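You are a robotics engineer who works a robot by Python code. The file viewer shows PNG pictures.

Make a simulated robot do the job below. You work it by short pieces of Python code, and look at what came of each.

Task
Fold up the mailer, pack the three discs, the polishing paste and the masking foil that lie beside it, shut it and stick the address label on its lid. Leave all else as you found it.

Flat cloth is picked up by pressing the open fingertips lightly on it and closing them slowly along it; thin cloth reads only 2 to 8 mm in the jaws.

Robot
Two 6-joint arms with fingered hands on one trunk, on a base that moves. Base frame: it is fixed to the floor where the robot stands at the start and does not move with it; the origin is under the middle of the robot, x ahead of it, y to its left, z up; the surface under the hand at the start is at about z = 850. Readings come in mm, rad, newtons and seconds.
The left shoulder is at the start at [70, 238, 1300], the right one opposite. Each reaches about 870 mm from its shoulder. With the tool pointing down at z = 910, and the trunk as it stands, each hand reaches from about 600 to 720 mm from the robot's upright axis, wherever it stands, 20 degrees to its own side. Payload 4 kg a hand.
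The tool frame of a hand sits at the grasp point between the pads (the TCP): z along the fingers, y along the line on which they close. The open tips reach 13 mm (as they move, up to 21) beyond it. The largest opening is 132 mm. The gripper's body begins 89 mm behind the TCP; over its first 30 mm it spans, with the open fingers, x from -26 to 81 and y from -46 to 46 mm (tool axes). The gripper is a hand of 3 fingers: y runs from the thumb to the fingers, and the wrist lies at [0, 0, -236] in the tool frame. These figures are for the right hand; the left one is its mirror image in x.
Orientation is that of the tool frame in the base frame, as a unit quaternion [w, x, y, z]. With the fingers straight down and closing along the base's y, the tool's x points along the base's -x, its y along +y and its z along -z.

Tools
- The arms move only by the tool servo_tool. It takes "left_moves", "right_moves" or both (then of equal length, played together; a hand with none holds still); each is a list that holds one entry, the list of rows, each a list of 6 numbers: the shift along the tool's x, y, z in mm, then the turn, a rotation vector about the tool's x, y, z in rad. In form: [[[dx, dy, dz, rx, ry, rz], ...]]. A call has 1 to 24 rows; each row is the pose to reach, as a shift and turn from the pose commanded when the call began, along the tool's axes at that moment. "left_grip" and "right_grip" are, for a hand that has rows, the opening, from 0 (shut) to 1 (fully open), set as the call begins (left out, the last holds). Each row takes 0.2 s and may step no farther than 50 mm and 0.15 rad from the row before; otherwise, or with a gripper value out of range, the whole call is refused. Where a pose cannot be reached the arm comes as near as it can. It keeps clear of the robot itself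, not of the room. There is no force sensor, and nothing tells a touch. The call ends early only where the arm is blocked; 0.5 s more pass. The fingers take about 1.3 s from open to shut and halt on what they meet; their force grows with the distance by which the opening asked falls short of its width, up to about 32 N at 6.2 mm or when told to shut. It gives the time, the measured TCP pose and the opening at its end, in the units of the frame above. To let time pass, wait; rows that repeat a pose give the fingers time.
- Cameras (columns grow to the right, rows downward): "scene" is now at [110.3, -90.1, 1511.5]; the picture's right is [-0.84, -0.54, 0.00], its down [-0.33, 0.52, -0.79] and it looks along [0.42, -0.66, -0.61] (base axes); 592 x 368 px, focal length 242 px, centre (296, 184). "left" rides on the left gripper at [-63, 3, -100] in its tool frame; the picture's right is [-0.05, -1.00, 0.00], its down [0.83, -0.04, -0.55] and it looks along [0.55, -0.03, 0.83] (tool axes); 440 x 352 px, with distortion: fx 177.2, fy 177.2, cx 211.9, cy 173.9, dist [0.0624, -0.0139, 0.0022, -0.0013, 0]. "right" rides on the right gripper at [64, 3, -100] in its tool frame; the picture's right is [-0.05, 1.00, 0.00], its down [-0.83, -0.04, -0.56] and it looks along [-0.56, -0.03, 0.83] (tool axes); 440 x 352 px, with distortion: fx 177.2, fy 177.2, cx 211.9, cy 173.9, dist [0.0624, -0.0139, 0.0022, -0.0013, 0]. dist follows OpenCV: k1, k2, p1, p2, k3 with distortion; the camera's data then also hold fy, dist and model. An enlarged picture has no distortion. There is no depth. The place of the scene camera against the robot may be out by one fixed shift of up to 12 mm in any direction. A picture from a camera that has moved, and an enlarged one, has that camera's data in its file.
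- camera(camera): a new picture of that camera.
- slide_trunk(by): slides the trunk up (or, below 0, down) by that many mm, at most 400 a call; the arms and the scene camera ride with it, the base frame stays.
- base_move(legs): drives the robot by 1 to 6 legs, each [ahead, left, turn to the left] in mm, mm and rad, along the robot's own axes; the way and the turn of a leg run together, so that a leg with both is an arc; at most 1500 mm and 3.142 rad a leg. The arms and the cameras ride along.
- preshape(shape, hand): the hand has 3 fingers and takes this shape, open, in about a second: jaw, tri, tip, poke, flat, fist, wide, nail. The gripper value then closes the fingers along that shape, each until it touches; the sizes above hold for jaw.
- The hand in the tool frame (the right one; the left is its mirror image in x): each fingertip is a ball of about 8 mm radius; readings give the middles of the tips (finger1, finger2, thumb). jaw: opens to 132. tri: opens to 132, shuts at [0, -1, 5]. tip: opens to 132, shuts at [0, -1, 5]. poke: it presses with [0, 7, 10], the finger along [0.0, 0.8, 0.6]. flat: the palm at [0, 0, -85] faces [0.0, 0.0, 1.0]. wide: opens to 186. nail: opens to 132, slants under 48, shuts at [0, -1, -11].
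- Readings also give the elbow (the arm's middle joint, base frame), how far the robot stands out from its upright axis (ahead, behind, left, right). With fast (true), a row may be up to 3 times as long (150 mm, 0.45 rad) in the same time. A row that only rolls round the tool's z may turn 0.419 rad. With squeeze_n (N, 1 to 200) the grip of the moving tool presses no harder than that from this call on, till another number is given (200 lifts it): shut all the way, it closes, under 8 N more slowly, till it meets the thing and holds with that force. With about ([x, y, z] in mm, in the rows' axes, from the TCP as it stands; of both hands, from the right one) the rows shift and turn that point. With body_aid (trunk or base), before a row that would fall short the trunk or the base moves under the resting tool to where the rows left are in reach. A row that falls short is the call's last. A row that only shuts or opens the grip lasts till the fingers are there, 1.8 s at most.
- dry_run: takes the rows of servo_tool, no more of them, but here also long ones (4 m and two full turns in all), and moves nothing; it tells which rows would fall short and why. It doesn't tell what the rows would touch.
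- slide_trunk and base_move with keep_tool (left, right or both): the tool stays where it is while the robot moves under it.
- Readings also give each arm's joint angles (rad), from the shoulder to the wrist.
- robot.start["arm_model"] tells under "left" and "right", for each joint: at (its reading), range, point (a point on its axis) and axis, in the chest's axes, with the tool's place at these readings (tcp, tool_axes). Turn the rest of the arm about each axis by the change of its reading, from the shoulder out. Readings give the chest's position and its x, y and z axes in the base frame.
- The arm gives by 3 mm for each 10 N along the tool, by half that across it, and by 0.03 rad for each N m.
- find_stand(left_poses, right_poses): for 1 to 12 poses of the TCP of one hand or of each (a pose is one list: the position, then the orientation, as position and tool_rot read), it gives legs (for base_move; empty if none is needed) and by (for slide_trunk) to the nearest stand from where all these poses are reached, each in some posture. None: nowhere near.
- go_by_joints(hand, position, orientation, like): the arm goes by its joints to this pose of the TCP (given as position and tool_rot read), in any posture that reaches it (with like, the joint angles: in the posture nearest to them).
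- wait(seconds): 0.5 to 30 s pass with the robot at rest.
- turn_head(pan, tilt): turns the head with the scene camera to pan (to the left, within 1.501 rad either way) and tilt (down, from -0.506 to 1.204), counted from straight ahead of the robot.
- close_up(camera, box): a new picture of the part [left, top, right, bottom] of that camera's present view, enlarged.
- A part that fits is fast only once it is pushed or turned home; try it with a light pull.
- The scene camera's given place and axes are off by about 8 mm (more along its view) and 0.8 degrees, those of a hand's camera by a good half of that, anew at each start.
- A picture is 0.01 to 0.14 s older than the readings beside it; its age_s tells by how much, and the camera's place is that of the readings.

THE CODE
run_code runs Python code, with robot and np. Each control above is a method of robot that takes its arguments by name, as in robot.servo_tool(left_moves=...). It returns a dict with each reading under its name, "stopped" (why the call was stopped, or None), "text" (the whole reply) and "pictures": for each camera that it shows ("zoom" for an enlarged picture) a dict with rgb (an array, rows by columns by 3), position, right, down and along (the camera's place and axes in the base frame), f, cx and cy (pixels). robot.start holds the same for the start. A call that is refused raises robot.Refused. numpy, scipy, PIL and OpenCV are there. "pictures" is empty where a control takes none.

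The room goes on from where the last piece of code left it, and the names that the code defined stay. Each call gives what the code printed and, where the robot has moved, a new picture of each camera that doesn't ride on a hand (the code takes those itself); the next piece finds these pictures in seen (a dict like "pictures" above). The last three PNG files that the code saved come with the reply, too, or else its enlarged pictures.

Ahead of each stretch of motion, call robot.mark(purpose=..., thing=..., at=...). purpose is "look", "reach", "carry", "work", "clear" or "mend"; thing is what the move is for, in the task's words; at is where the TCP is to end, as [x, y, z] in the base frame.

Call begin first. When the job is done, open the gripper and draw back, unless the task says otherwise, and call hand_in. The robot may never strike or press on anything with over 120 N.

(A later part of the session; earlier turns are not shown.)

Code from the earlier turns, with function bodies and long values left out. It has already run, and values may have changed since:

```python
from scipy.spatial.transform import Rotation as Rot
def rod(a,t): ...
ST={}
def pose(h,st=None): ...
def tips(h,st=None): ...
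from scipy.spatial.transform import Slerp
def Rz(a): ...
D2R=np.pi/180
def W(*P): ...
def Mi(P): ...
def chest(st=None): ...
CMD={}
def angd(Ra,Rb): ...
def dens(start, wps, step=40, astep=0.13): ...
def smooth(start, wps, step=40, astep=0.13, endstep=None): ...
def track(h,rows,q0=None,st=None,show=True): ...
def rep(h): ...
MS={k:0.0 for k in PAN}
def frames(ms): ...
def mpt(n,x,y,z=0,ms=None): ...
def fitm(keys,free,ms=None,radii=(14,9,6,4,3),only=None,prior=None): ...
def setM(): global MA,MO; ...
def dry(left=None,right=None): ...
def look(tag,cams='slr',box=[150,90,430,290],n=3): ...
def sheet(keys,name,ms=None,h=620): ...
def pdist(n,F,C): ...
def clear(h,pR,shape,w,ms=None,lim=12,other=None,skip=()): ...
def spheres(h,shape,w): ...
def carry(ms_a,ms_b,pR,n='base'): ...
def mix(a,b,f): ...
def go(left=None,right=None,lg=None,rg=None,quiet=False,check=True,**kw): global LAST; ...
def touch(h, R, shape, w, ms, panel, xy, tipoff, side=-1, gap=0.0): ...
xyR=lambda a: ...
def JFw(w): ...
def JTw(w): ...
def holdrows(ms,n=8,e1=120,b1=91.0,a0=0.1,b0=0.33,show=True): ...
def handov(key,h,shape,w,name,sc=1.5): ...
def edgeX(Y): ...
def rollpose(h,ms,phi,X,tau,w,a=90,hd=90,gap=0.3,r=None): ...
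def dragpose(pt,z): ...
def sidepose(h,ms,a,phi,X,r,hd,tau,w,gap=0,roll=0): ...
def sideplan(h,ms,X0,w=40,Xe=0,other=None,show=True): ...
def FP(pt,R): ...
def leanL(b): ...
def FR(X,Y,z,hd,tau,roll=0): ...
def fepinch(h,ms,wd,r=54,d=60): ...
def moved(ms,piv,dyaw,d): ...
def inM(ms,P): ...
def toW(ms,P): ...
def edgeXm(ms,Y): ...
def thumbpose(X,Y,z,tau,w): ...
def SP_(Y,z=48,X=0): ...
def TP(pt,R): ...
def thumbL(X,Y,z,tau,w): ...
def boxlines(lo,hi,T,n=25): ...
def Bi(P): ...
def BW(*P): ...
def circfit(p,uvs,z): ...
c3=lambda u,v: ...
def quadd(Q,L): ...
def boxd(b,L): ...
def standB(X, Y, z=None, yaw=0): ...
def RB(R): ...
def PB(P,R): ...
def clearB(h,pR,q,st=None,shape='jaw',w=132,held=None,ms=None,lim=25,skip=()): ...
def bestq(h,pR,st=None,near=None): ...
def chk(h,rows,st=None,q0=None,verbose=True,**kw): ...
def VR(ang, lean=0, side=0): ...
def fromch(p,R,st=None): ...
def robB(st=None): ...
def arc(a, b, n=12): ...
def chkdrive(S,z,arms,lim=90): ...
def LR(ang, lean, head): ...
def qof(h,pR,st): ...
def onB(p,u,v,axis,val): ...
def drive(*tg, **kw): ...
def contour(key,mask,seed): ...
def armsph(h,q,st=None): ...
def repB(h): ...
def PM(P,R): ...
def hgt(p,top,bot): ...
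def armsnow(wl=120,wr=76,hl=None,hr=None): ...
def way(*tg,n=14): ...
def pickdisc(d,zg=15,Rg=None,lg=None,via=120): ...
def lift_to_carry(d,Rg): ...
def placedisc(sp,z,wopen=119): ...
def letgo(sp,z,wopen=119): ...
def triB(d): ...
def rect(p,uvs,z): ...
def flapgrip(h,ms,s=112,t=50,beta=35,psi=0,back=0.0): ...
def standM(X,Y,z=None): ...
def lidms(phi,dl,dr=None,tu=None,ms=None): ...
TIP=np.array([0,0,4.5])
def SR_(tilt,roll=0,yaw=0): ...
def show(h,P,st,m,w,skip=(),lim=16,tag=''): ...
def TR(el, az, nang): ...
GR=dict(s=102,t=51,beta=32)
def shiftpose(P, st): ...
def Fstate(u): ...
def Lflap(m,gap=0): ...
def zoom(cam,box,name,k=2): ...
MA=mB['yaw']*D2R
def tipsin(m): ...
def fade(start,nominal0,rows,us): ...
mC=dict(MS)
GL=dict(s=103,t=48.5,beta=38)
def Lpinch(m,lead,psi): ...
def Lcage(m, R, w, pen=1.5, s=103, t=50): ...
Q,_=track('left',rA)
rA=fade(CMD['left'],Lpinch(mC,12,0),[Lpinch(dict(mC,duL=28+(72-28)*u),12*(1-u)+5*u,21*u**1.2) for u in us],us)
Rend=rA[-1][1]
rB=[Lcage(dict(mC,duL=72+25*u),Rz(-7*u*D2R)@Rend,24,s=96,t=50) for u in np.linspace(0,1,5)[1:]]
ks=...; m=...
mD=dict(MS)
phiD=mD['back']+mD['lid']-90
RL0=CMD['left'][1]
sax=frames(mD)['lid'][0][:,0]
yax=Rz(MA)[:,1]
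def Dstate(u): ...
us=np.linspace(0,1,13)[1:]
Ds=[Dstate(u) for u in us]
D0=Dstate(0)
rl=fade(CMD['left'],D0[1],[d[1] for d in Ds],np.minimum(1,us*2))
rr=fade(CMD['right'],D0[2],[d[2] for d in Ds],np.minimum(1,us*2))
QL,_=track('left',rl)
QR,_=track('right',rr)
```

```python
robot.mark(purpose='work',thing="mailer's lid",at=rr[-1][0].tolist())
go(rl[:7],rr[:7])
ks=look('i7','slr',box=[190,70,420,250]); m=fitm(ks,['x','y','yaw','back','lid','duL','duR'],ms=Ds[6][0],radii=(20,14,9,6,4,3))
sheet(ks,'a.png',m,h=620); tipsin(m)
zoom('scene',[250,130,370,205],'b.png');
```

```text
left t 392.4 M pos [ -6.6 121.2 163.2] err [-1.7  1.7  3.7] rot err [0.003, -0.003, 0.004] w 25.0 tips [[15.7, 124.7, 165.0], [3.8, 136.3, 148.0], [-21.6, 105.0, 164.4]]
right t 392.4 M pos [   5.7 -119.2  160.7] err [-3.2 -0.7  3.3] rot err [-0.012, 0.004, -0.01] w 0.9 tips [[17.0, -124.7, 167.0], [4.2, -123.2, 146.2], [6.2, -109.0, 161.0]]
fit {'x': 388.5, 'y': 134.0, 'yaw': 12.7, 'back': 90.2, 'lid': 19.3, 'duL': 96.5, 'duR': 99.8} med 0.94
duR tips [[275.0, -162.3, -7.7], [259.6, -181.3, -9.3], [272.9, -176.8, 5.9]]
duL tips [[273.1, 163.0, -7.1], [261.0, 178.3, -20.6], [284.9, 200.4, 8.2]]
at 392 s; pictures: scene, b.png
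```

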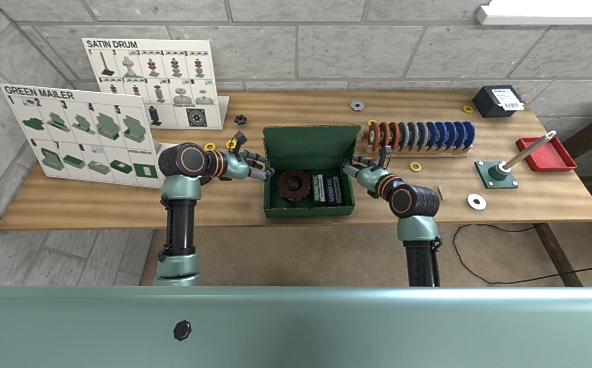

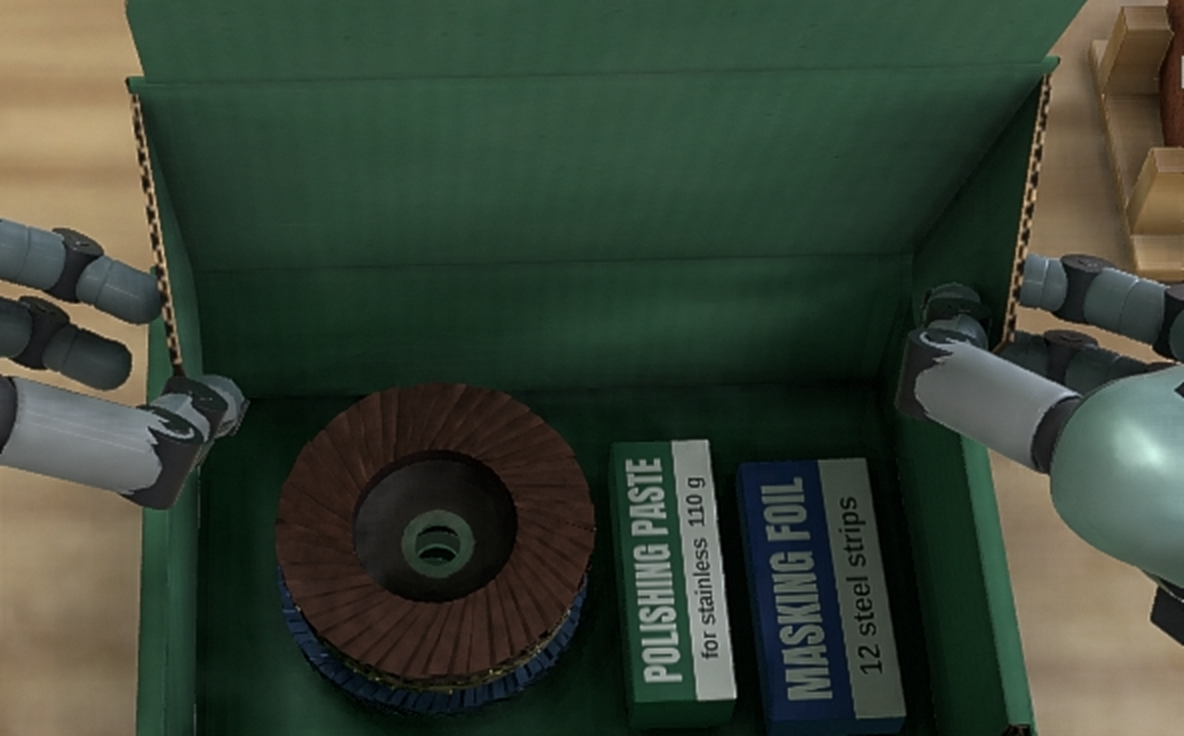

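View /workdir/runs/start0/a.png

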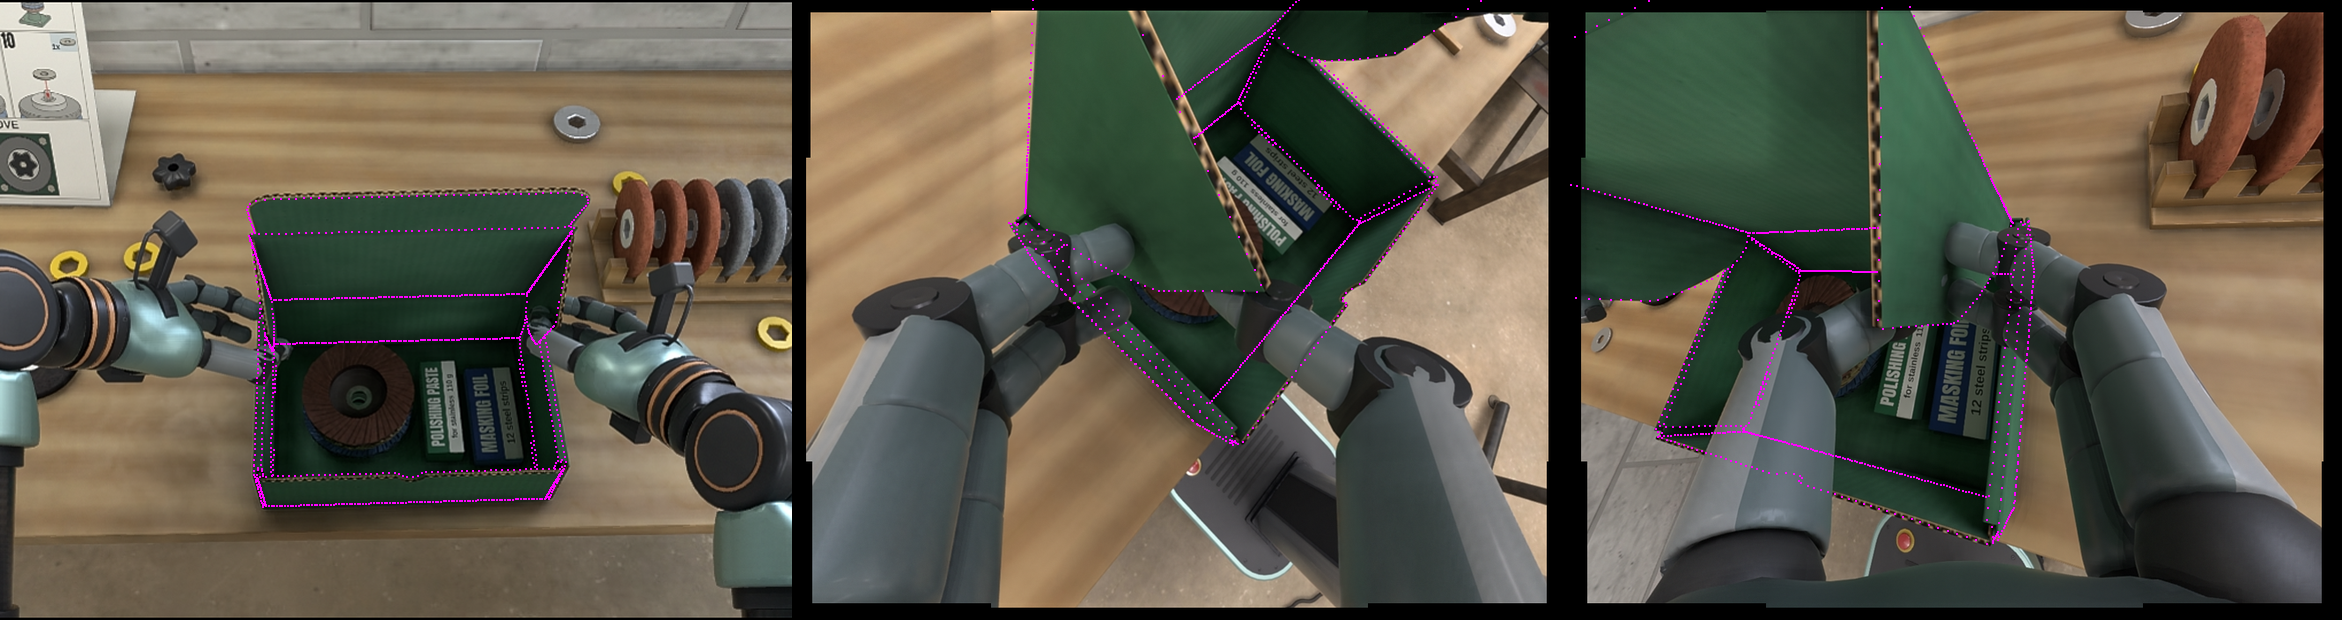

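```python
mE=dict(mD,back=90.,x=388.5,y=134.4,yaw=12.55); MS.update(mE); setM()
def Estate(phi):
    u=(phi-phiD)/(42-phiD); dl=96-4*max(0,(phi-28)/14); dr=99.5-5.5*(phi-19.5)/22.5
    m_=lidms(phi,dl,dr,ms=mE)
    R=rod(yax,-(phi-phiD)*0.55*D2R)@rod(sax,-13*D2R)@RL0
    return m_,Lcage(m_,R,25,pen=3.0,s=98,t=49),flapgrip('right',m_,psi=24,**GR)
ph=np.linspace(19.5,42,7); Es=[Estate(x) for x in ph]; us=np.linspace(0,1,7)[1:]
print('start offsets',(CMD['left'][0]-Es[0][1][0])@Rz(MA),(CMD['right'][0]-Es[0][2][0])@Rz(MA))
rl=fade(CMD['left'],Es[0][1],[d[1] for d in Es[1:]],us); rr=fade(CMD['right'],Es[0][2],[d[2] for d in Es[1:]],us*0.3)
track('left',rl); track('right',rr); print(clear('left',rl[-1],'jaw',25,Es[-1][0],lim=15),clear('right',rr[-1],'jaw',1,Es[-1][0],lim=15))
go(rl,rr)
ks=look('i8','slr',box=[190,90,420,260]); m=fitm(ks,['x','y','yaw','back','lid','duL','duR','tuck','front'],ms=Es[-1][0],radii=(20,14,9,6,4,3))
sheet(ks,'a.png',m,h=620); tipsin(m)
```

```text
start offsets [ 2.5   0.34 -2.91] [ 3.45 -1.61 -4.06]
left rows 6 err 0.0 min margin 0.07 at 2 [-0.14 -0.07  0.    2.01  0.6  -1.32  0.78] max step 0.06 end [-0.23 -0.06  0.    2.    0.65 -1.16  0.66]
right rows 6 err 0.0 min margin 0.16 at 0 [-0.3   0.02  0.    2.05  0.56 -0.79  1.27] max step 0.30 end [-0.4   0.07  0.    1.83  1.44 -0.42  0.26]
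[(-3.0, 'f1tip', 'duL')] [(-2.1, 'thtip', 'duR')]
left t 394.0 M pos [-32.  123.6 123.2] err [-1.7  1.   0.5] rot err [0.003, 0.001, 0.002] w 24.4 tips [[-8.8, 128.2, 128.7], [-19.0, 138.8, 110.2], [-45.5, 107.2, 121.2]]
right t 394.0 M pos [ -19.3 -124.3  124. ] err [-2.  -1.7  4.3] rot err [-0.008, -0.006, -0.008] w 1.0 tips [[-10.9, -128.7, 134.3], [-14.9, -128.6, 110.2], [-17.9, -114.9, 124.3]]
fit {'x': 387.6, 'y': 134.7, 'yaw': 13.0, 'back': 89.6, 'lid': 41.9, 'duL': 92.7, 'duR': 94.3, 'tuck': -0.6, 'front': 88.1} med 0.53
duR tips [[276.7, -162.6, -9.0], [261.3, -181.5, -10.4], [273.8, -175.4, 3.9]]
duL tips [[269.7, 163.4, -6.7], [262.5, 182.8, -18.3], [288.5, 197.0, 12.5]]
at 394 s; pictures: scene
```

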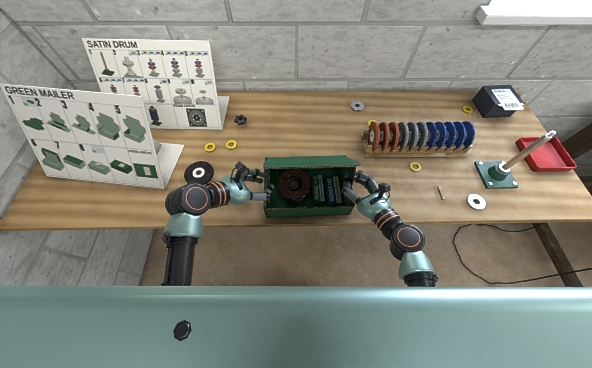

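View /workdir/runs/start0/a.png

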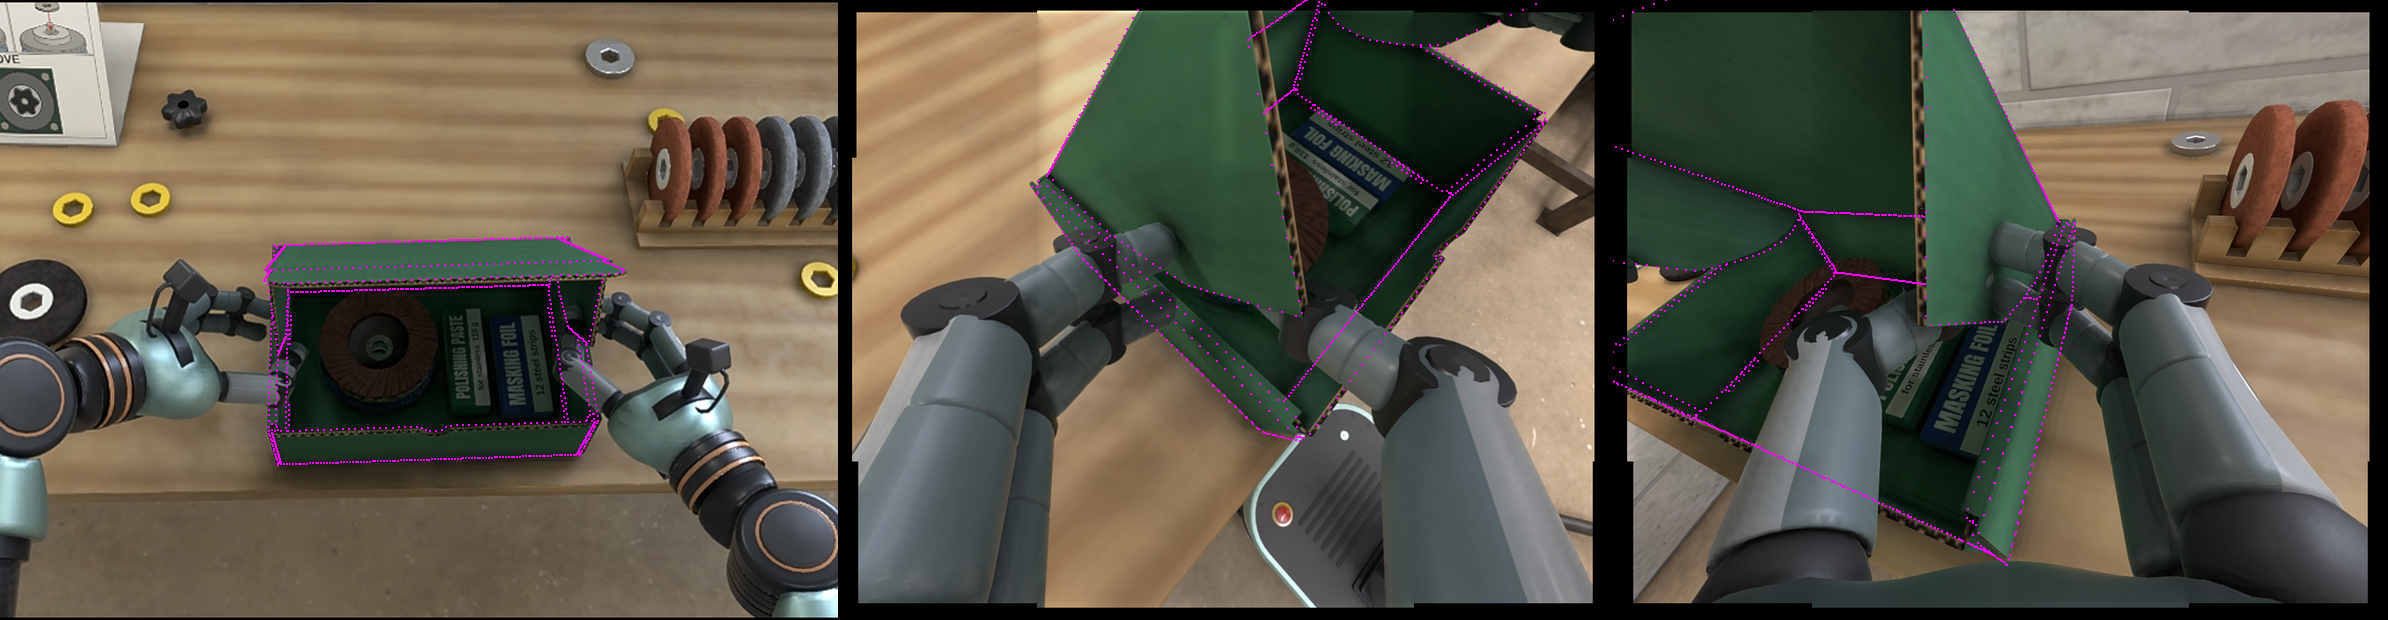

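```python
MS.update(m); MS.update(back=90.,lid=41.5); setM(); mF=dict(MS); print(Mi(chest()[0]))
def Tst(phi,tu): return lidms(phi,90,92,tu,ms=mF)
def Ltuck(phi,tu,a=50,Y=60,gap=0.0):
    th=phi+tu; f=np.clip((th-48)/125,0,1)
    return touch('left',TR(22,-6+28*f,th-4*f),'jaw',0,Tst(phi,tu),'tuck',(344+a,Y),TIP,gap=gap)[0]
def pathinfo(h,rows,mss,ws,lim=15,skip=(),q0=None):
    Q,_=track(h,rows,q0=q0)
    for i,(P,q) in enumerate(zip(rows,Q)):
        m_=mss[i] if isinstance(mss,list) else mss; w=ws[min(i,len(ws)-1)]
        print('  ',i,Mi(P[0]).round(0),clearB(h,P,q,w=w,ms=m_,lim=lim,skip=skip)[:3])
    return Q
a0=CMD['left']; t0=Ltuck(48,0,gap=3); Rm=Slerp([0,1],Rot.from_matrix([a0[1],t0[1]]))
rl=smooth(a0,[(a0[0]-a0[1][:,2]*42+[0,0,-4],a0[1]),(W(-68,172,195),Rm(0.4).as_matrix()),(W(-55,150,255),Rm(0.8).as_matrix()),(t0[0]+Rz(MA)@[12,28,14],t0[1]),t0],step=30)
n=len(rl); phs=np.r_[[41.5]*2,np.linspace(41.5,48,4),[48]*(n-6)]
rr0=flapgrip('right',lidms(41.5,90,94,ms=mF),psi=24,**GR); rr=fade(CMD['right'],rr0,[flapgrip('right',lidms(x,90,94-(x-41.5)/6.5*1.5,ms=mF),psi=24,**GR) for x in phs],np.zeros(n))
QL=pathinfo('left',rl,[Tst(x,0) for x in phs],[24,22,16,10,4,0]); QR,_=track('right',rr); print(clear('right',rr[-1],'jaw',1,Tst(48,76),lim=25))
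TU=np.linspace(0,76,9)[1:]; rl2=[Ltuck(48,x) for x in TU]; QL2=pathinfo('left',rl2,[Tst(48,x) for x in TU],[0],skip=('tuck',),q0=QL[-1])
P3=[(48,88),(49,98),(53,103),(58,103),(63,103),(67,103),(70,102),(73,100)]
rl3=[Ltuck(a_,b_,a=50-7*min(1,i/5)) for i,(a_,b_) in enumerate(P3)]; pathinfo('left',rl3,[Tst(*x) for x in P3],[0],skip=('tuck',),q0=QL2[-1])
print([Mi(mpt('tuck',417,0,ms=Tst(*x)))[[0,2]].round(0).tolist() for x in P3], Mi(mpt('front',-168.5,50)))
```

```text
[-497.84   51.9   551.4 ]
left rows 10 err 0.0 min margin 0.17 at 9 [ 0.16  0.03  0.    1.81  1.27 -1.77  1.15] max step 0.20 end [ 0.16  0.03  0.    1.81  1.27 -1.77  1.15]
   0 [-45. 141. 137.] [(-3.0, 'thtip', 'duL')]
   1 [-56. 156. 154.] [(14.3, 'thtip', 'duL')]
   2 [-64. 167. 174.] []
   3 [-68. 172. 194.] []
   4 [-65. 168. 219.] []
   5 [-59. 159. 245.] []
   6 [-53. 143. 258.] []
   7 [-48. 115. 263.] []
   8 [-50.  87. 264.] []
   9 [-61.  64. 250.] [(3.0, 'f2tip', 'tuck')]
right rows 10 err 0.0 min margin 0.20 at 0 [-0.4   0.06  0.    1.82  1.44 -0.42  0.26] max step 0.19 end [-0.39  0.07  0.    1.7   1.92 -0.45 -0.28]
[(-2.0, 'thtip', 'duR'), (3.2, 'f2tip', 'riR'), (3.9, 'f2d', 'ouR'), (4.1, 'f2tip', 'inR'), (13.1, 'f2d', 'feR')]
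left rows 8 err 0.0 min margin 0.15 at 7 [-0.18  0.01  0.    1.99  1.15 -1.45 -0.29] max step 0.19 end [-0.18  0.01  0.    1.99  1.15 -1.45 -0.29]
   0 [-71.  64. 244.] []
   1 [-78.  64. 238.] []
   2 [-84.  64. 231.] []
   3 [-89.  64. 223.] []
   4 [-93.  64. 215.] []
   5 [-95.  64. 206.] []
   6 [-95.  64. 197.] []
   7 [-94.  64. 188.] []
left rows 8 err 0.0 min margin 0.10 at 7 [-0.34 -0.04  0.    1.81  1.15 -1.16 -1.45] max step 0.24 end [-0.34 -0.04  0.    1.81  1.15 -1.16 -1.45]
   0 [-91.  64. 177.] []
   1 [-88.  64. 167.] []
   2 [-90.  64. 153.] [(13.9, 'f2m', 'lid')]
   3 [-95.  64. 138.] [(12.9, 'f2m', 'lid')]
   4 [-99.  64. 123.] [(12.0, 'f2m', 'lid')]
   5 [-101.   64.  111.] [(11.0, 'f2m', 'lid')]
   6 [-103.   64.  102.] [(10.5, 'f2tip', 'front'), (10.7, 'f2m', 'lid')]
   7 [-105.   64.   93.] [(1.4, 'f2tip', 'front'), (10.6, 'f2m', 'lid')]
[[-91.0, 145.0], [-82.0, 134.0], [-80.0, 119.0], [-83.0, 104.0], [-84.0, 89.0], [-84.0, 77.0], [-85.0, 68.0], [-87.0, 59.0]] [-92.6   50.    79.86]
at 394 s; pictures: none, as the robot has not moved
```

```python
t0=Ltuck(46,0,gap=4); Rm=Slerp([0,1],Rot.from_matrix([a0[1],t0[1]]))
rl=smooth(a0,[(a0[0]+Rz(MA)@[-22,12,-2],a0[1]),(a0[0]+Rz(MA)@[-42,42,18],Rm(0.12).as_matrix()),(W(-70,172,195),Rm(0.45).as_matrix()),(W(-55,148,258),Rm(0.8).as_matrix()),(t0[0]+Rz(MA)@[12,28,14],t0[1]),t0],step=30)
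n=len(rl); phs=np.r_[[41.5]*3,np.linspace(41.5,46,4),[46]*(n-7)]
rr=fade(CMD['right'],rr0,[flapgrip('right',lidms(x,90,94-(x-41.5)/6.5*1.5,ms=mF),psi=24,**GR) for x in phs],np.zeros(n))
fine=dens(a0,rl[:3],6); print('exit clearance',[min([c_[0] for c_ in clear('left',P,'jaw',22,mF,lim=30)]+[30]) for P in fine])
QL=pathinfo('left',rl,[Tst(x,0) for x in phs],[22,18,12,6,0])
robot.mark(purpose='reach',thing="mailer's tuck",at=t0[0].tolist())
go(rl[:2],rr[:2],quiet=True); go(rl[2:],rr[2:],lg=0,squeeze_n=24)
ks=look('i9','slr',box=[190,90,420,260]); m=fitm(ks,['x','y','yaw','back','lid','duL','duR','tuck'],ms=Tst(46,0),radii=(20,14,9,6,4,3))
sheet(ks,'a.png',m,h=620)
```

```text
exit clearance [-0.7, 2.4, 5.6, 8.8, 12.0, 14.6, 16.5, 19.1, 22.5, 26.7, 27.4, 28.9, 30, 30, 30]
left rows 10 err 0.0 min margin 0.16 at 0 [-0.31  0.02  0.    2.06  0.73 -1.13  0.67] max step 0.16 end [ 0.19  0.03  0.    1.8   1.27 -1.77  1.2 ]
   0 [-54. 137. 121.] [(9.3, 'f1tip', 'duL')]
   1 [-69. 160. 134.] []
   2 [-70. 168. 157.] []
   3 [-70. 172. 184.] []
   4 [-68. 170. 212.] []
   5 [-62. 161. 240.] []
   6 [-53. 145. 260.] []
   7 [-44. 117. 268.] []
   8 [-43.  88. 270.] []
   9 [-54.  64. 256.] [(4.0, 'f2tip', 'tuck')]
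left t 397.7 M pos [-53.5  65.4 258. ] err [0.8 1.3 1.6] rot err [0.003, 0.003, 0.0] w 0.0 tips [[-43.4, 58.9, 263.2], [-60.3, 67.1, 247.7], [-54.0, 64.8, 259.1]]
right t 397.7 M pos [ -20.6 -125.   113.5] err [-0.  -1.1  2.5] rot err [-0.004, 0.001, -0.008] w 0.0 tips [[-13.4, -128.3, 124.7], [-15.2, -129.4, 100.1], [-19.3, -115.6, 113.8]]
fit {'x': 386.6, 'y': 137.4, 'yaw': 13.8, 'back': 89.8, 'lid': 46.6, 'duL': 85.6, 'duR': 90.7, 'tuck': 1.4} med 0.88
at 398 s; pictures: scene
```

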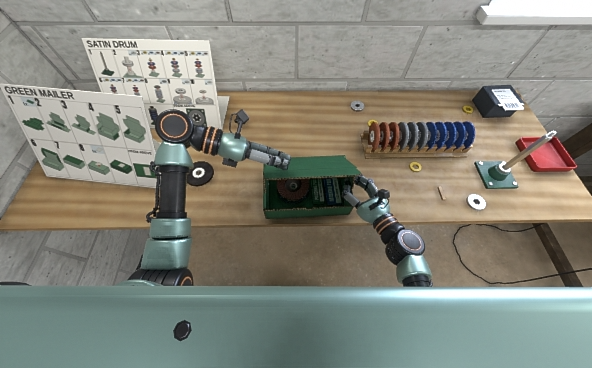

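View /workdir/runs/start0/a.png

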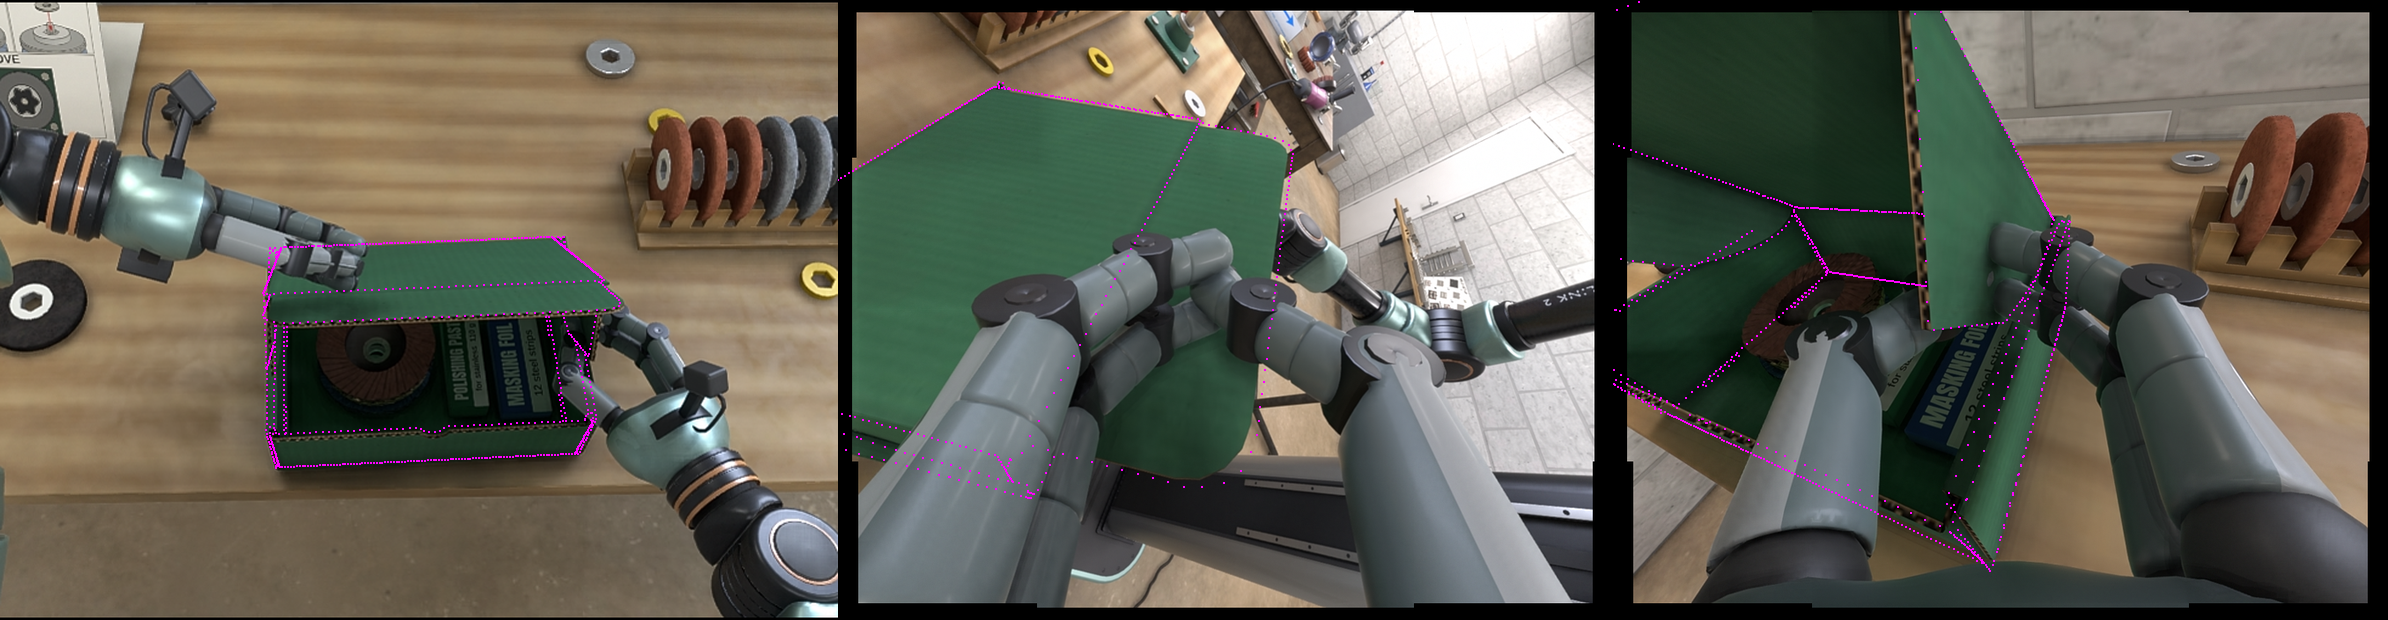

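```python
MS.update(x=387.0,y=136.3,yaw=13.5,back=90.,lid=46.5,duL=88,duR=91); setM(); mF=dict(MS)
TU=np.array([6,14,23,32,41,50,59,68,78]); rl2=[Ltuck(46.5,x,a=49) for x in TU]
robot.mark(purpose='work',thing="mailer's tuck",at=rl2[-1][0].tolist())
go(rl2[:4],quiet=True)
ks=look('j0','sl',box=[190,90,420,260]); m=fitm(ks,['x','y','yaw','back','lid','tuck'],ms=Tst(46.5,30),radii=(30,20,14,9,6,4,3))
if abs(m['tuck']-32)<14 and abs(m['yaw']-mF['yaw'])<3:
    go(rl2[4:])
    ks=look('j1','slr',box=[190,90,420,260]); m=fitm(ks,['x','y','yaw','back','lid','tuck'],ms=dict(m,tuck=74),radii=(30,20,14,9,6,4,3))
sheet(ks,'a.png',m,h=620); rep('right')
```

```text
fit {'x': 385.9, 'y': 138.2, 'yaw': 15.5, 'back': 88.1, 'lid': 51.4, 'tuck': 12.6} med 0.53
right t 399.3 M pos [ -20.6 -126.3  110.8] err [ 0.7 -0.9 -0.2] rot err [-0.006, 0.001, -0.003] w 0.0 tips [[-13.5, -129.6, 122.1], [-15.3, -130.8, 97.4], [-19.3, -116.9, 111.1]]
at 399 s; pictures: scene, a.png
```

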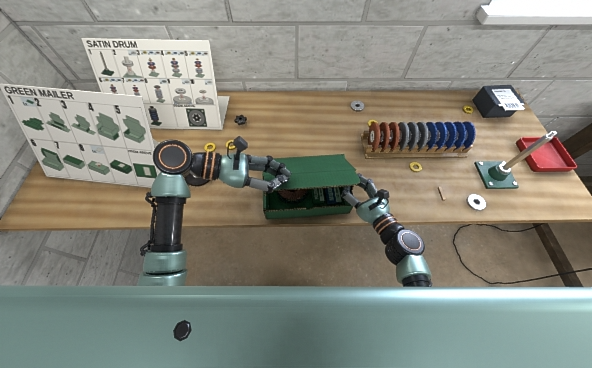

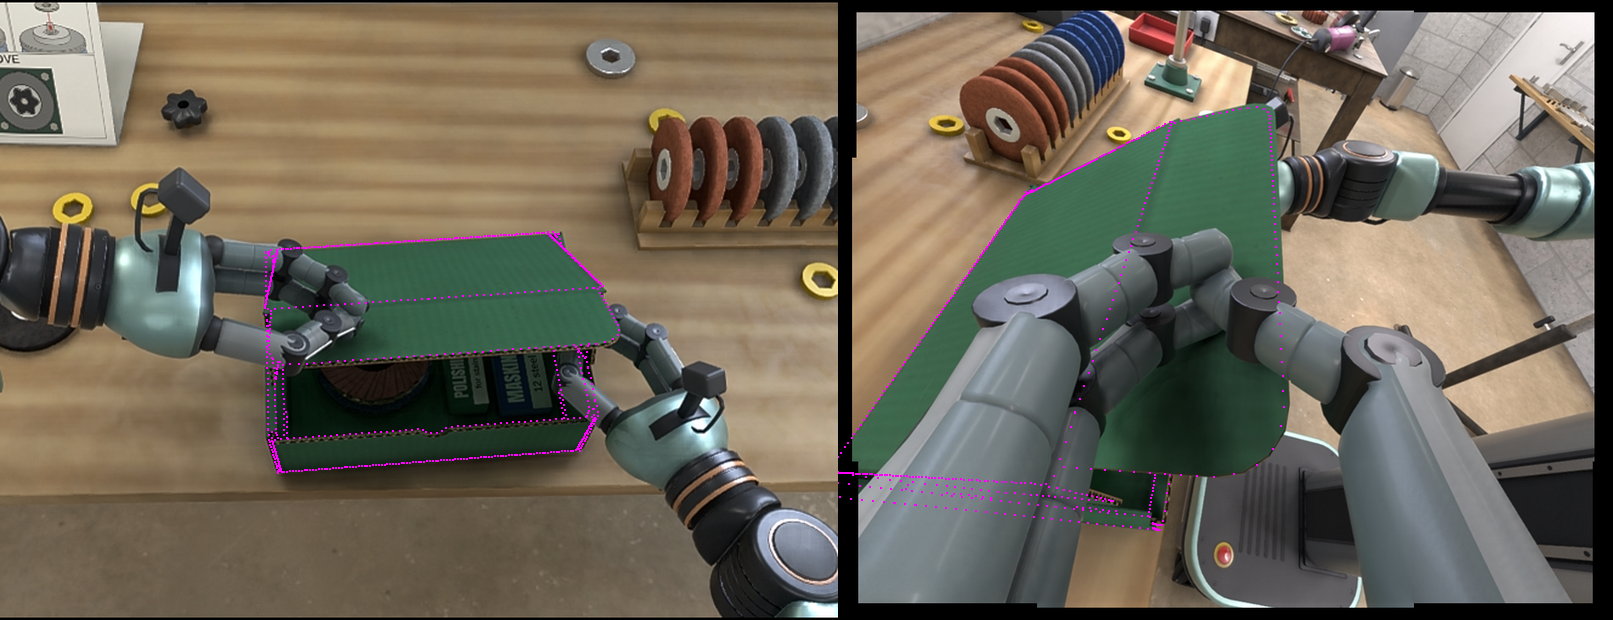

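View /workdir/runs/start0/a.png

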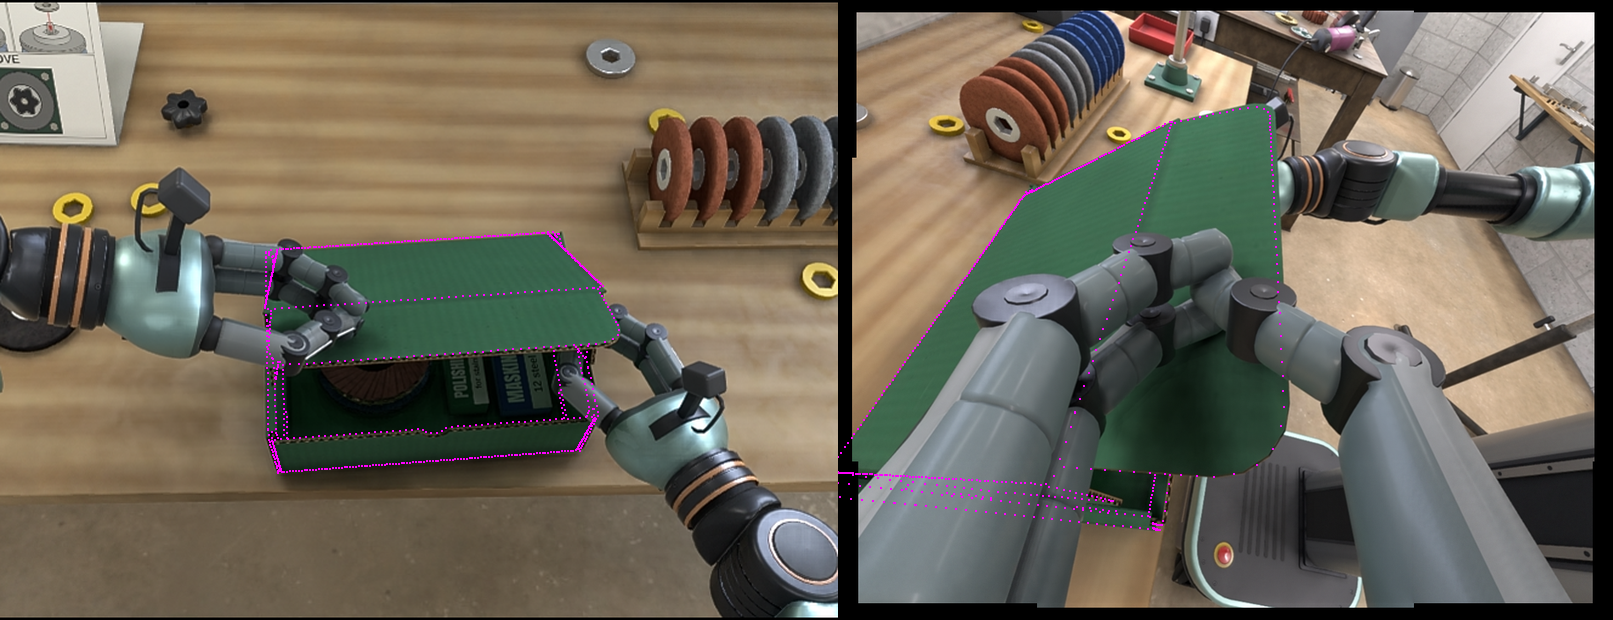

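```python
m=fitm(look('j0','slr',box=[190,90,420,260]),['x','y','yaw','z','roll','pitch','back','lid','tuck','duR'],ms=m,radii=(6,4,3))
Rt_,tt_=frames(m)['tuck']; print(((tips('left')-tt_)@Rt_).round(1)); rep('left'); tipsin(m)
print(clear('right',pose('right'),'jaw',0,m,lim=12))
sheet(['Sj0','Lj0','Rj0'],'a.png',m,h=620)
```

```text
fit {'x': 388.1, 'y': 139.0, 'yaw': 15.3, 'z': 852.0, 'roll': -0.0, 'pitch': 1.4, 'back': 89.5, 'lid': 48.7, 'tuck': 11.9, 'duR': 90.6} med 0.55
[[394.8  57.1 -28.6]
 [390.7  66.2  -5.9]
 [395.6  63.9 -17.8]]
left t 399.3 M pos [-81.1  64.2 236.1] err [0.1 0.  3.3] rot err [-0.003, -0.008, 0.0] w 0.0 tips [[-76.0, 57.1, 245.8], [-83.5, 65.9, 223.8], [-82.1, 63.7, 236.7]]
duR tips [[276.3, -163.0, -8.9], [261.7, -183.0, -10.2], [273.4, -175.0, 3.9]]
duL tips [[399.6, 105.4, 65.9], [390.9, 126.9, 56.8], [398.2, 116.2, 59.1]]
[(-8.8, 'thd', 'duR'), (7.5, 'f2tip', 'riR'), (8.0, 'f2tip', 'inR'), (8.3, 'f2d', 'ouR')]
at 399 s; pictures: none, as the robot has not moved
```

View /workdir/runs/start0/a.png

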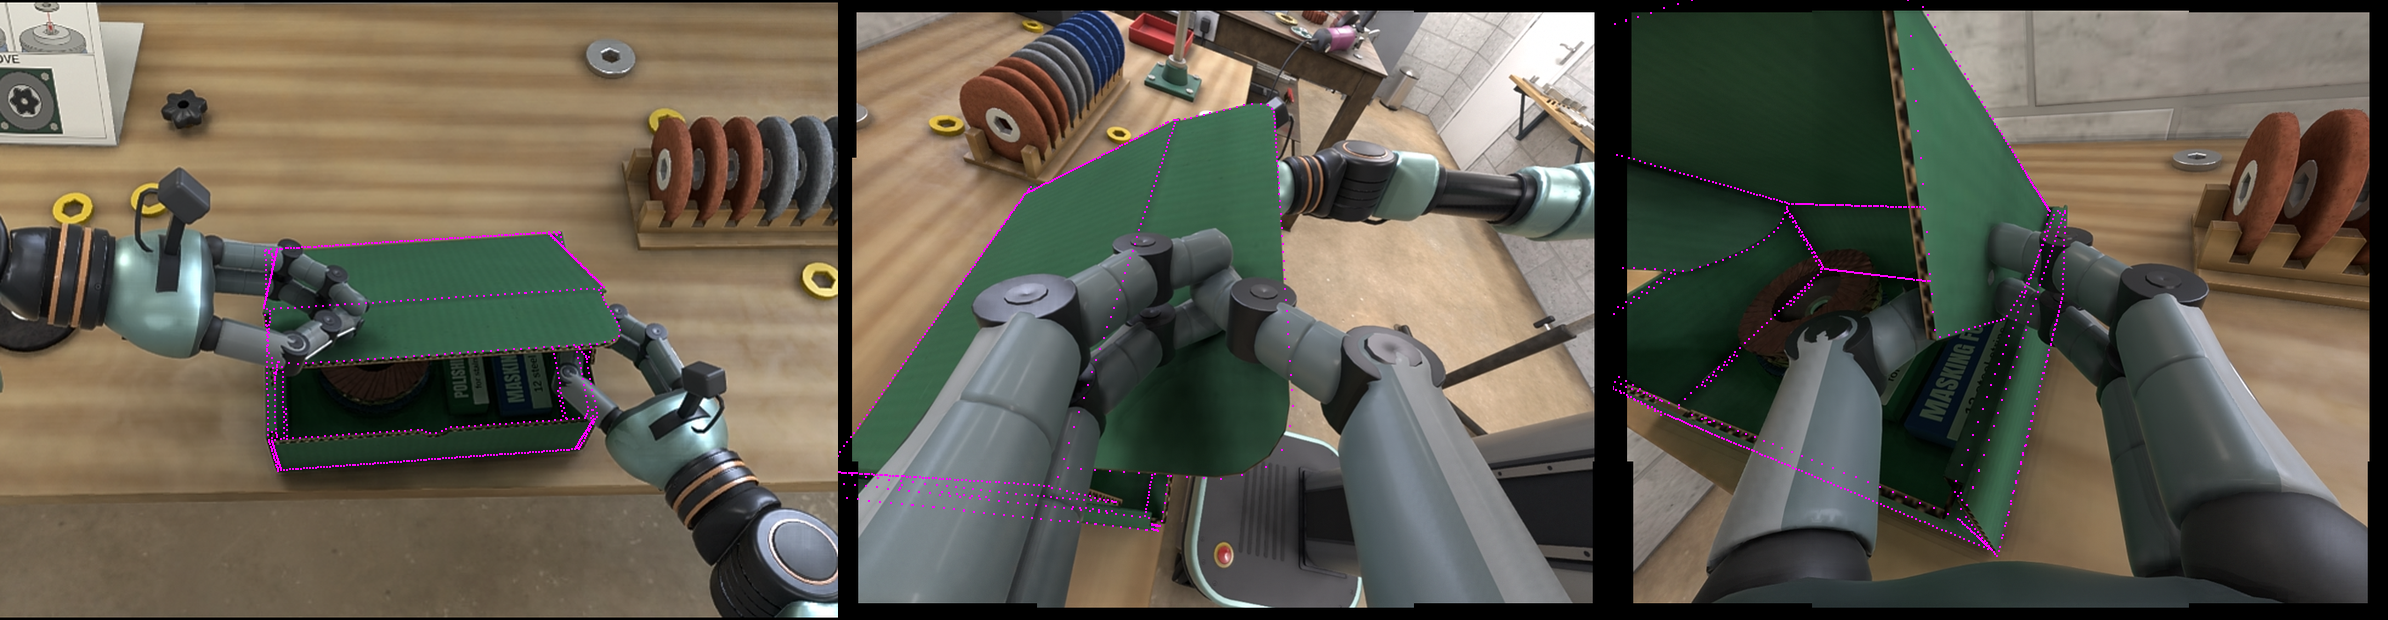

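```python
mG=dict(m); MS.update(m); MS.update(pitch=0.,roll=0.,z=851.4); setM()
F2=np.array([12,0,4.5])
def RT(th):
    f=np.clip((th-48)/125,0,1); return TR(22,-6+28*f,th-4*f)
ball0=CMD['left'][0]+CMD['left'][1]@F2
def Lb(m_,R,ball,m_ref): 
    b=carry(m_ref,m_,(ball,R),'tuck')[0]; return b-R@F2,R
TU=np.array([20,29,38,47,56,65,74]); rl2=[Lb(dict(mG,tuck=x),RT(max(80,49.5+x)),ball0,mG) for x in TU]
print([Mi(P[0]).round(0).tolist() for P in rl2],Mi(CMD['left'][0]))
go(rl2[:4])
ks=look('j1','slr',box=[190,90,420,260]); m=fitm(ks,['x','y','yaw','back','lid','tuck'],ms=dict(mG,tuck=45),radii=(30,20,14,9,6,4,3)); m=fitm(ks,['x','y','yaw','z','pitch','roll','back','lid','tuck'],ms=m,radii=(6,4,3))
sheet(ks,'a.png',m,h=620); rep('right'); Rt_,tt_=frames(m)['tuck']; print(((tips('left')-tt_)@Rt_).round(1))
```

```text
[[-84.0, 65.0, 227.0], [-86.0, 65.0, 220.0], [-89.0, 64.0, 214.0], [-91.0, 64.0, 206.0], [-92.0, 64.0, 199.0], [-92.0, 64.0, 192.0], [-91.0, 64.0, 184.0]] [-80.79  64.48 232.81]
left t 400.6 M pos [-91.9  65.  209.6] err [-0.6  0.7  3.1] rot err [-0.003, -0.005, -0.003] w 0.0 tips [[-90.3, 57.5, 220.2], [-90.5, 67.6, 197.5], [-93.1, 64.6, 209.9]]
fit {'x': 389.3, 'y': 137.9, 'yaw': 17.1, 'back': 88.8, 'lid': 53.1, 'tuck': 33.7} med 0.99
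fit {'x': 389.3, 'y': 135.5, 'yaw': 16.3, 'z': 855.2, 'pitch': 0.9, 'roll': -1.9, 'back': 89.7, 'lid': 52.9, 'tuck': 32.9} med 0.61
right t 400.6 M pos [ -27.8 -128.   112.2] err [-0.7 -1.   1.2] rot err [-0.006, -0.003, -0.002] w 0.0 tips [[-20.9, -130.6, 123.3], [-22.6, -132.5, 98.0], [-26.2, -118.6, 112.5]]
[[383.6  55.6 -30.4]
 [382.2  66.4  -8. ]
 [385.6  63.  -20.1]]
at 401 s; pictures: scene
```

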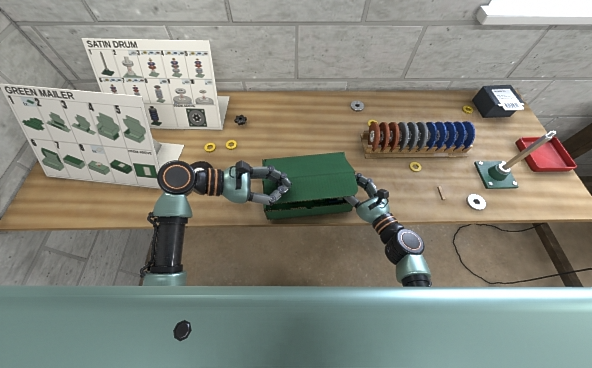

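View /workdir/runs/start0/a.png

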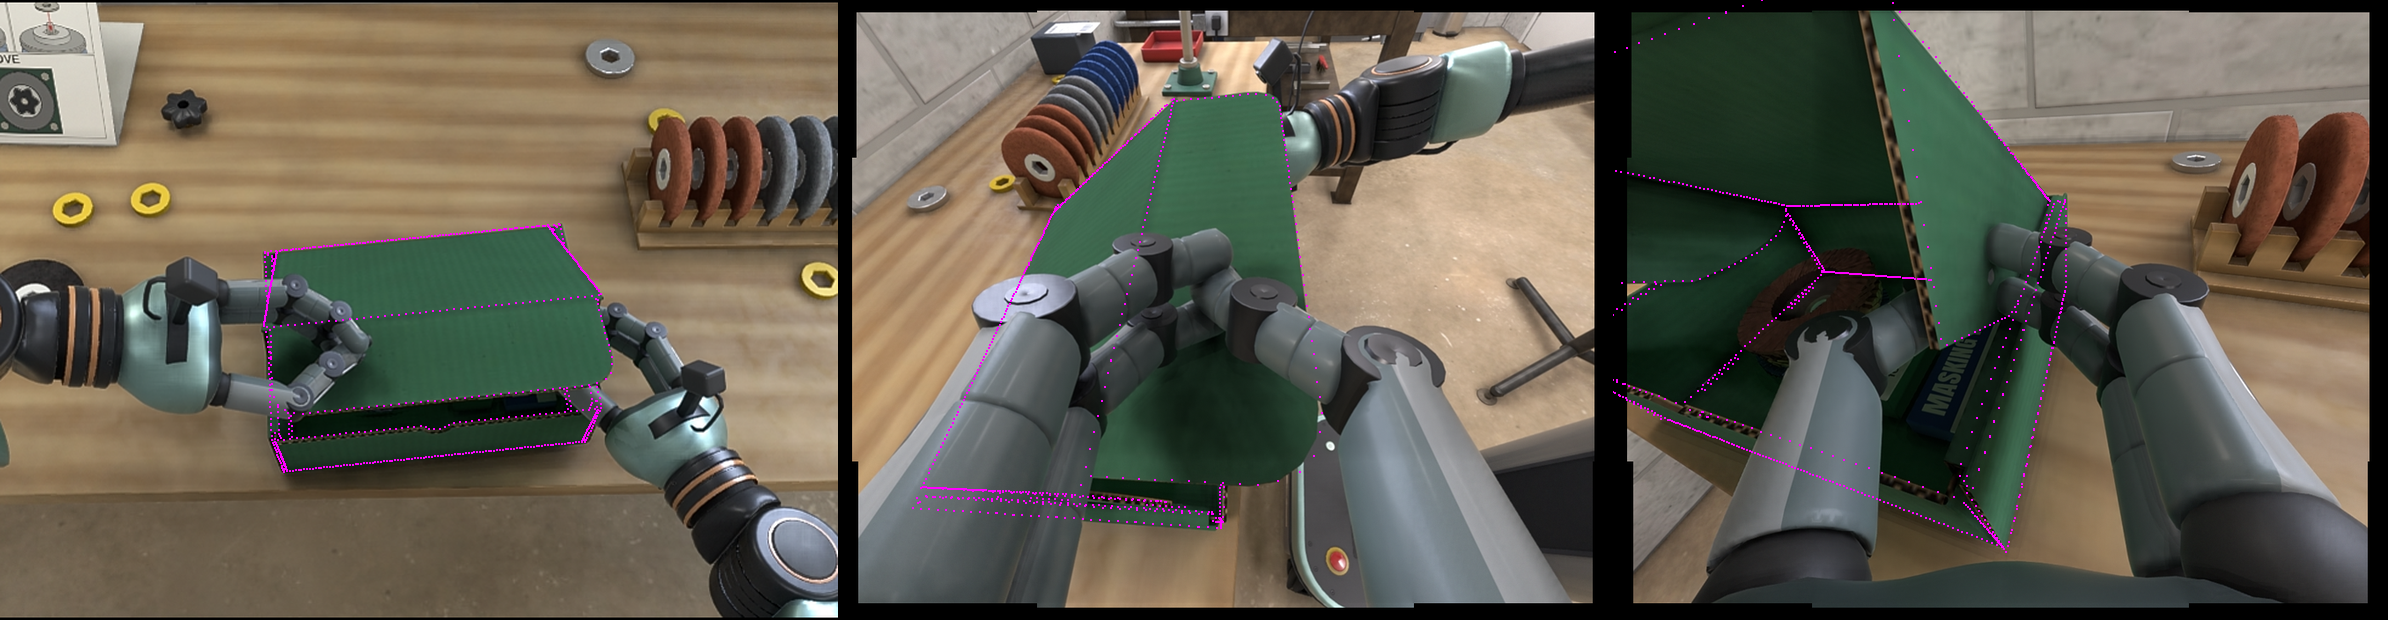

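```python
mH=dict(m); print(clear('right',pose('right'),'jaw',0,mH,lim=10))
mI=dict(mH,z=851.4,pitch=0.,roll=0.,x=389.3,y=134.5,back=90.,lid=53.)
MS.update(mI); setM()
ball0=CMD['left'][0]+CMD['left'][1]@F2
us=np.array([.15,.3,.45,.6,.75,.88,1]); Ms=[dict(mix(mH,mI,min(1,u*2)),tuck=33+(76-33)*u) for u in us]
rl2=[Lb(m_,RT(max(97,53+m_['tuck']+6)),ball0,mH) for m_ in Ms]
rr=[(carry(mH,m_,CMD['right'],'duR')[0],CMD['right'][1]) for m_ in Ms]
print([Mi(P[0]).round(0).tolist() for P in rl2],Mi(CMD['left'][0])); print(Mi(CMD['right'][0]),Mi(rr[-1][0]),clear('right',rr[-1],'jaw',0,Ms[-1],lim=25))
go(rl2,rr)
ks=look('j2','slr',box=[190,90,420,260]); m=fitm(ks,['x','y','yaw','back','lid','tuck'],ms=dict(Ms[-1],tuck=70),radii=(30,20,14,9,6,4,3)); m=fitm(ks,['x','y','yaw','z','pitch','roll','back','lid','tuck'],ms=m,radii=(6,4,3))
sheet(ks,'a.png',m,h=620); Rt_,tt_=frames(m)['tuck']; print(((tips('left')-tt_)@Rt_).round(1))
```

```text
[(-9.1, 'thd', 'duR'), (1.5, 'f2d', 'riR'), (2.0, 'f2d', 'ouR'), (2.2, 'f2tip', 'inR'), (7.9, 'f2d', 'feR')]
[[-91.0, 68.0, 202.0], [-92.0, 66.0, 197.0], [-92.0, 64.0, 192.0], [-92.0, 63.0, 187.0], [-92.0, 63.0, 182.0], [-92.0, 63.0, 178.0], [-91.0, 63.0, 174.0]] [-90.17  70.52 206.48]
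[ -29.28 -121.8   111.01] [ -28.45 -126.16  102.83] [(-9.0, 'thd', 'duR'), (-0.4, 'f2d', 'riR'), (0.2, 'f2d', 'ouR'), (0.4, 'f2d', 'inR'), (6.0, 'f2d', 'feR'), (14.3, 'thp', 'tuck'), (22.8, 'thm', 'front')]
left t 402.4 M pos [-93.   64.2 176.1] err [-2.2  1.5  1.7] rot err [-0.008, -0.001, -0.006] w 0.0 tips [[-98.8, 56.0, 184.5], [-83.4, 65.7, 168.2], [-94.2, 63.9, 175.5]]
right t 402.4 M pos [ -28.7 -126.7  104.1] err [-0.3 -0.6  1.3] rot err [-0.003, 0.0, -0.005] w 0.0 tips [[-21.8, -130.4, 115.0], [-23.7, -131.3, 89.9], [-26.9, -117.5, 104.4]]
fit {'x': 393.7, 'y': 136.5, 'yaw': 15.7, 'back': 93.3, 'lid': 49.3, 'tuck': 73.2} med 1.00
fit {'x': 390.5, 'y': 134.8, 'yaw': 16.0, 'z': 855.7, 'pitch': -0.7, 'roll': -0.2, 'back': 93.1, 'lid': 50.8, 'tuck': 80.2} med 0.53
[[380.   54.6 -29.4]
 [380.1  64.5  -7.1]
 [382.8  62.6 -19.8]]
at 402 s; pictures: scene
```

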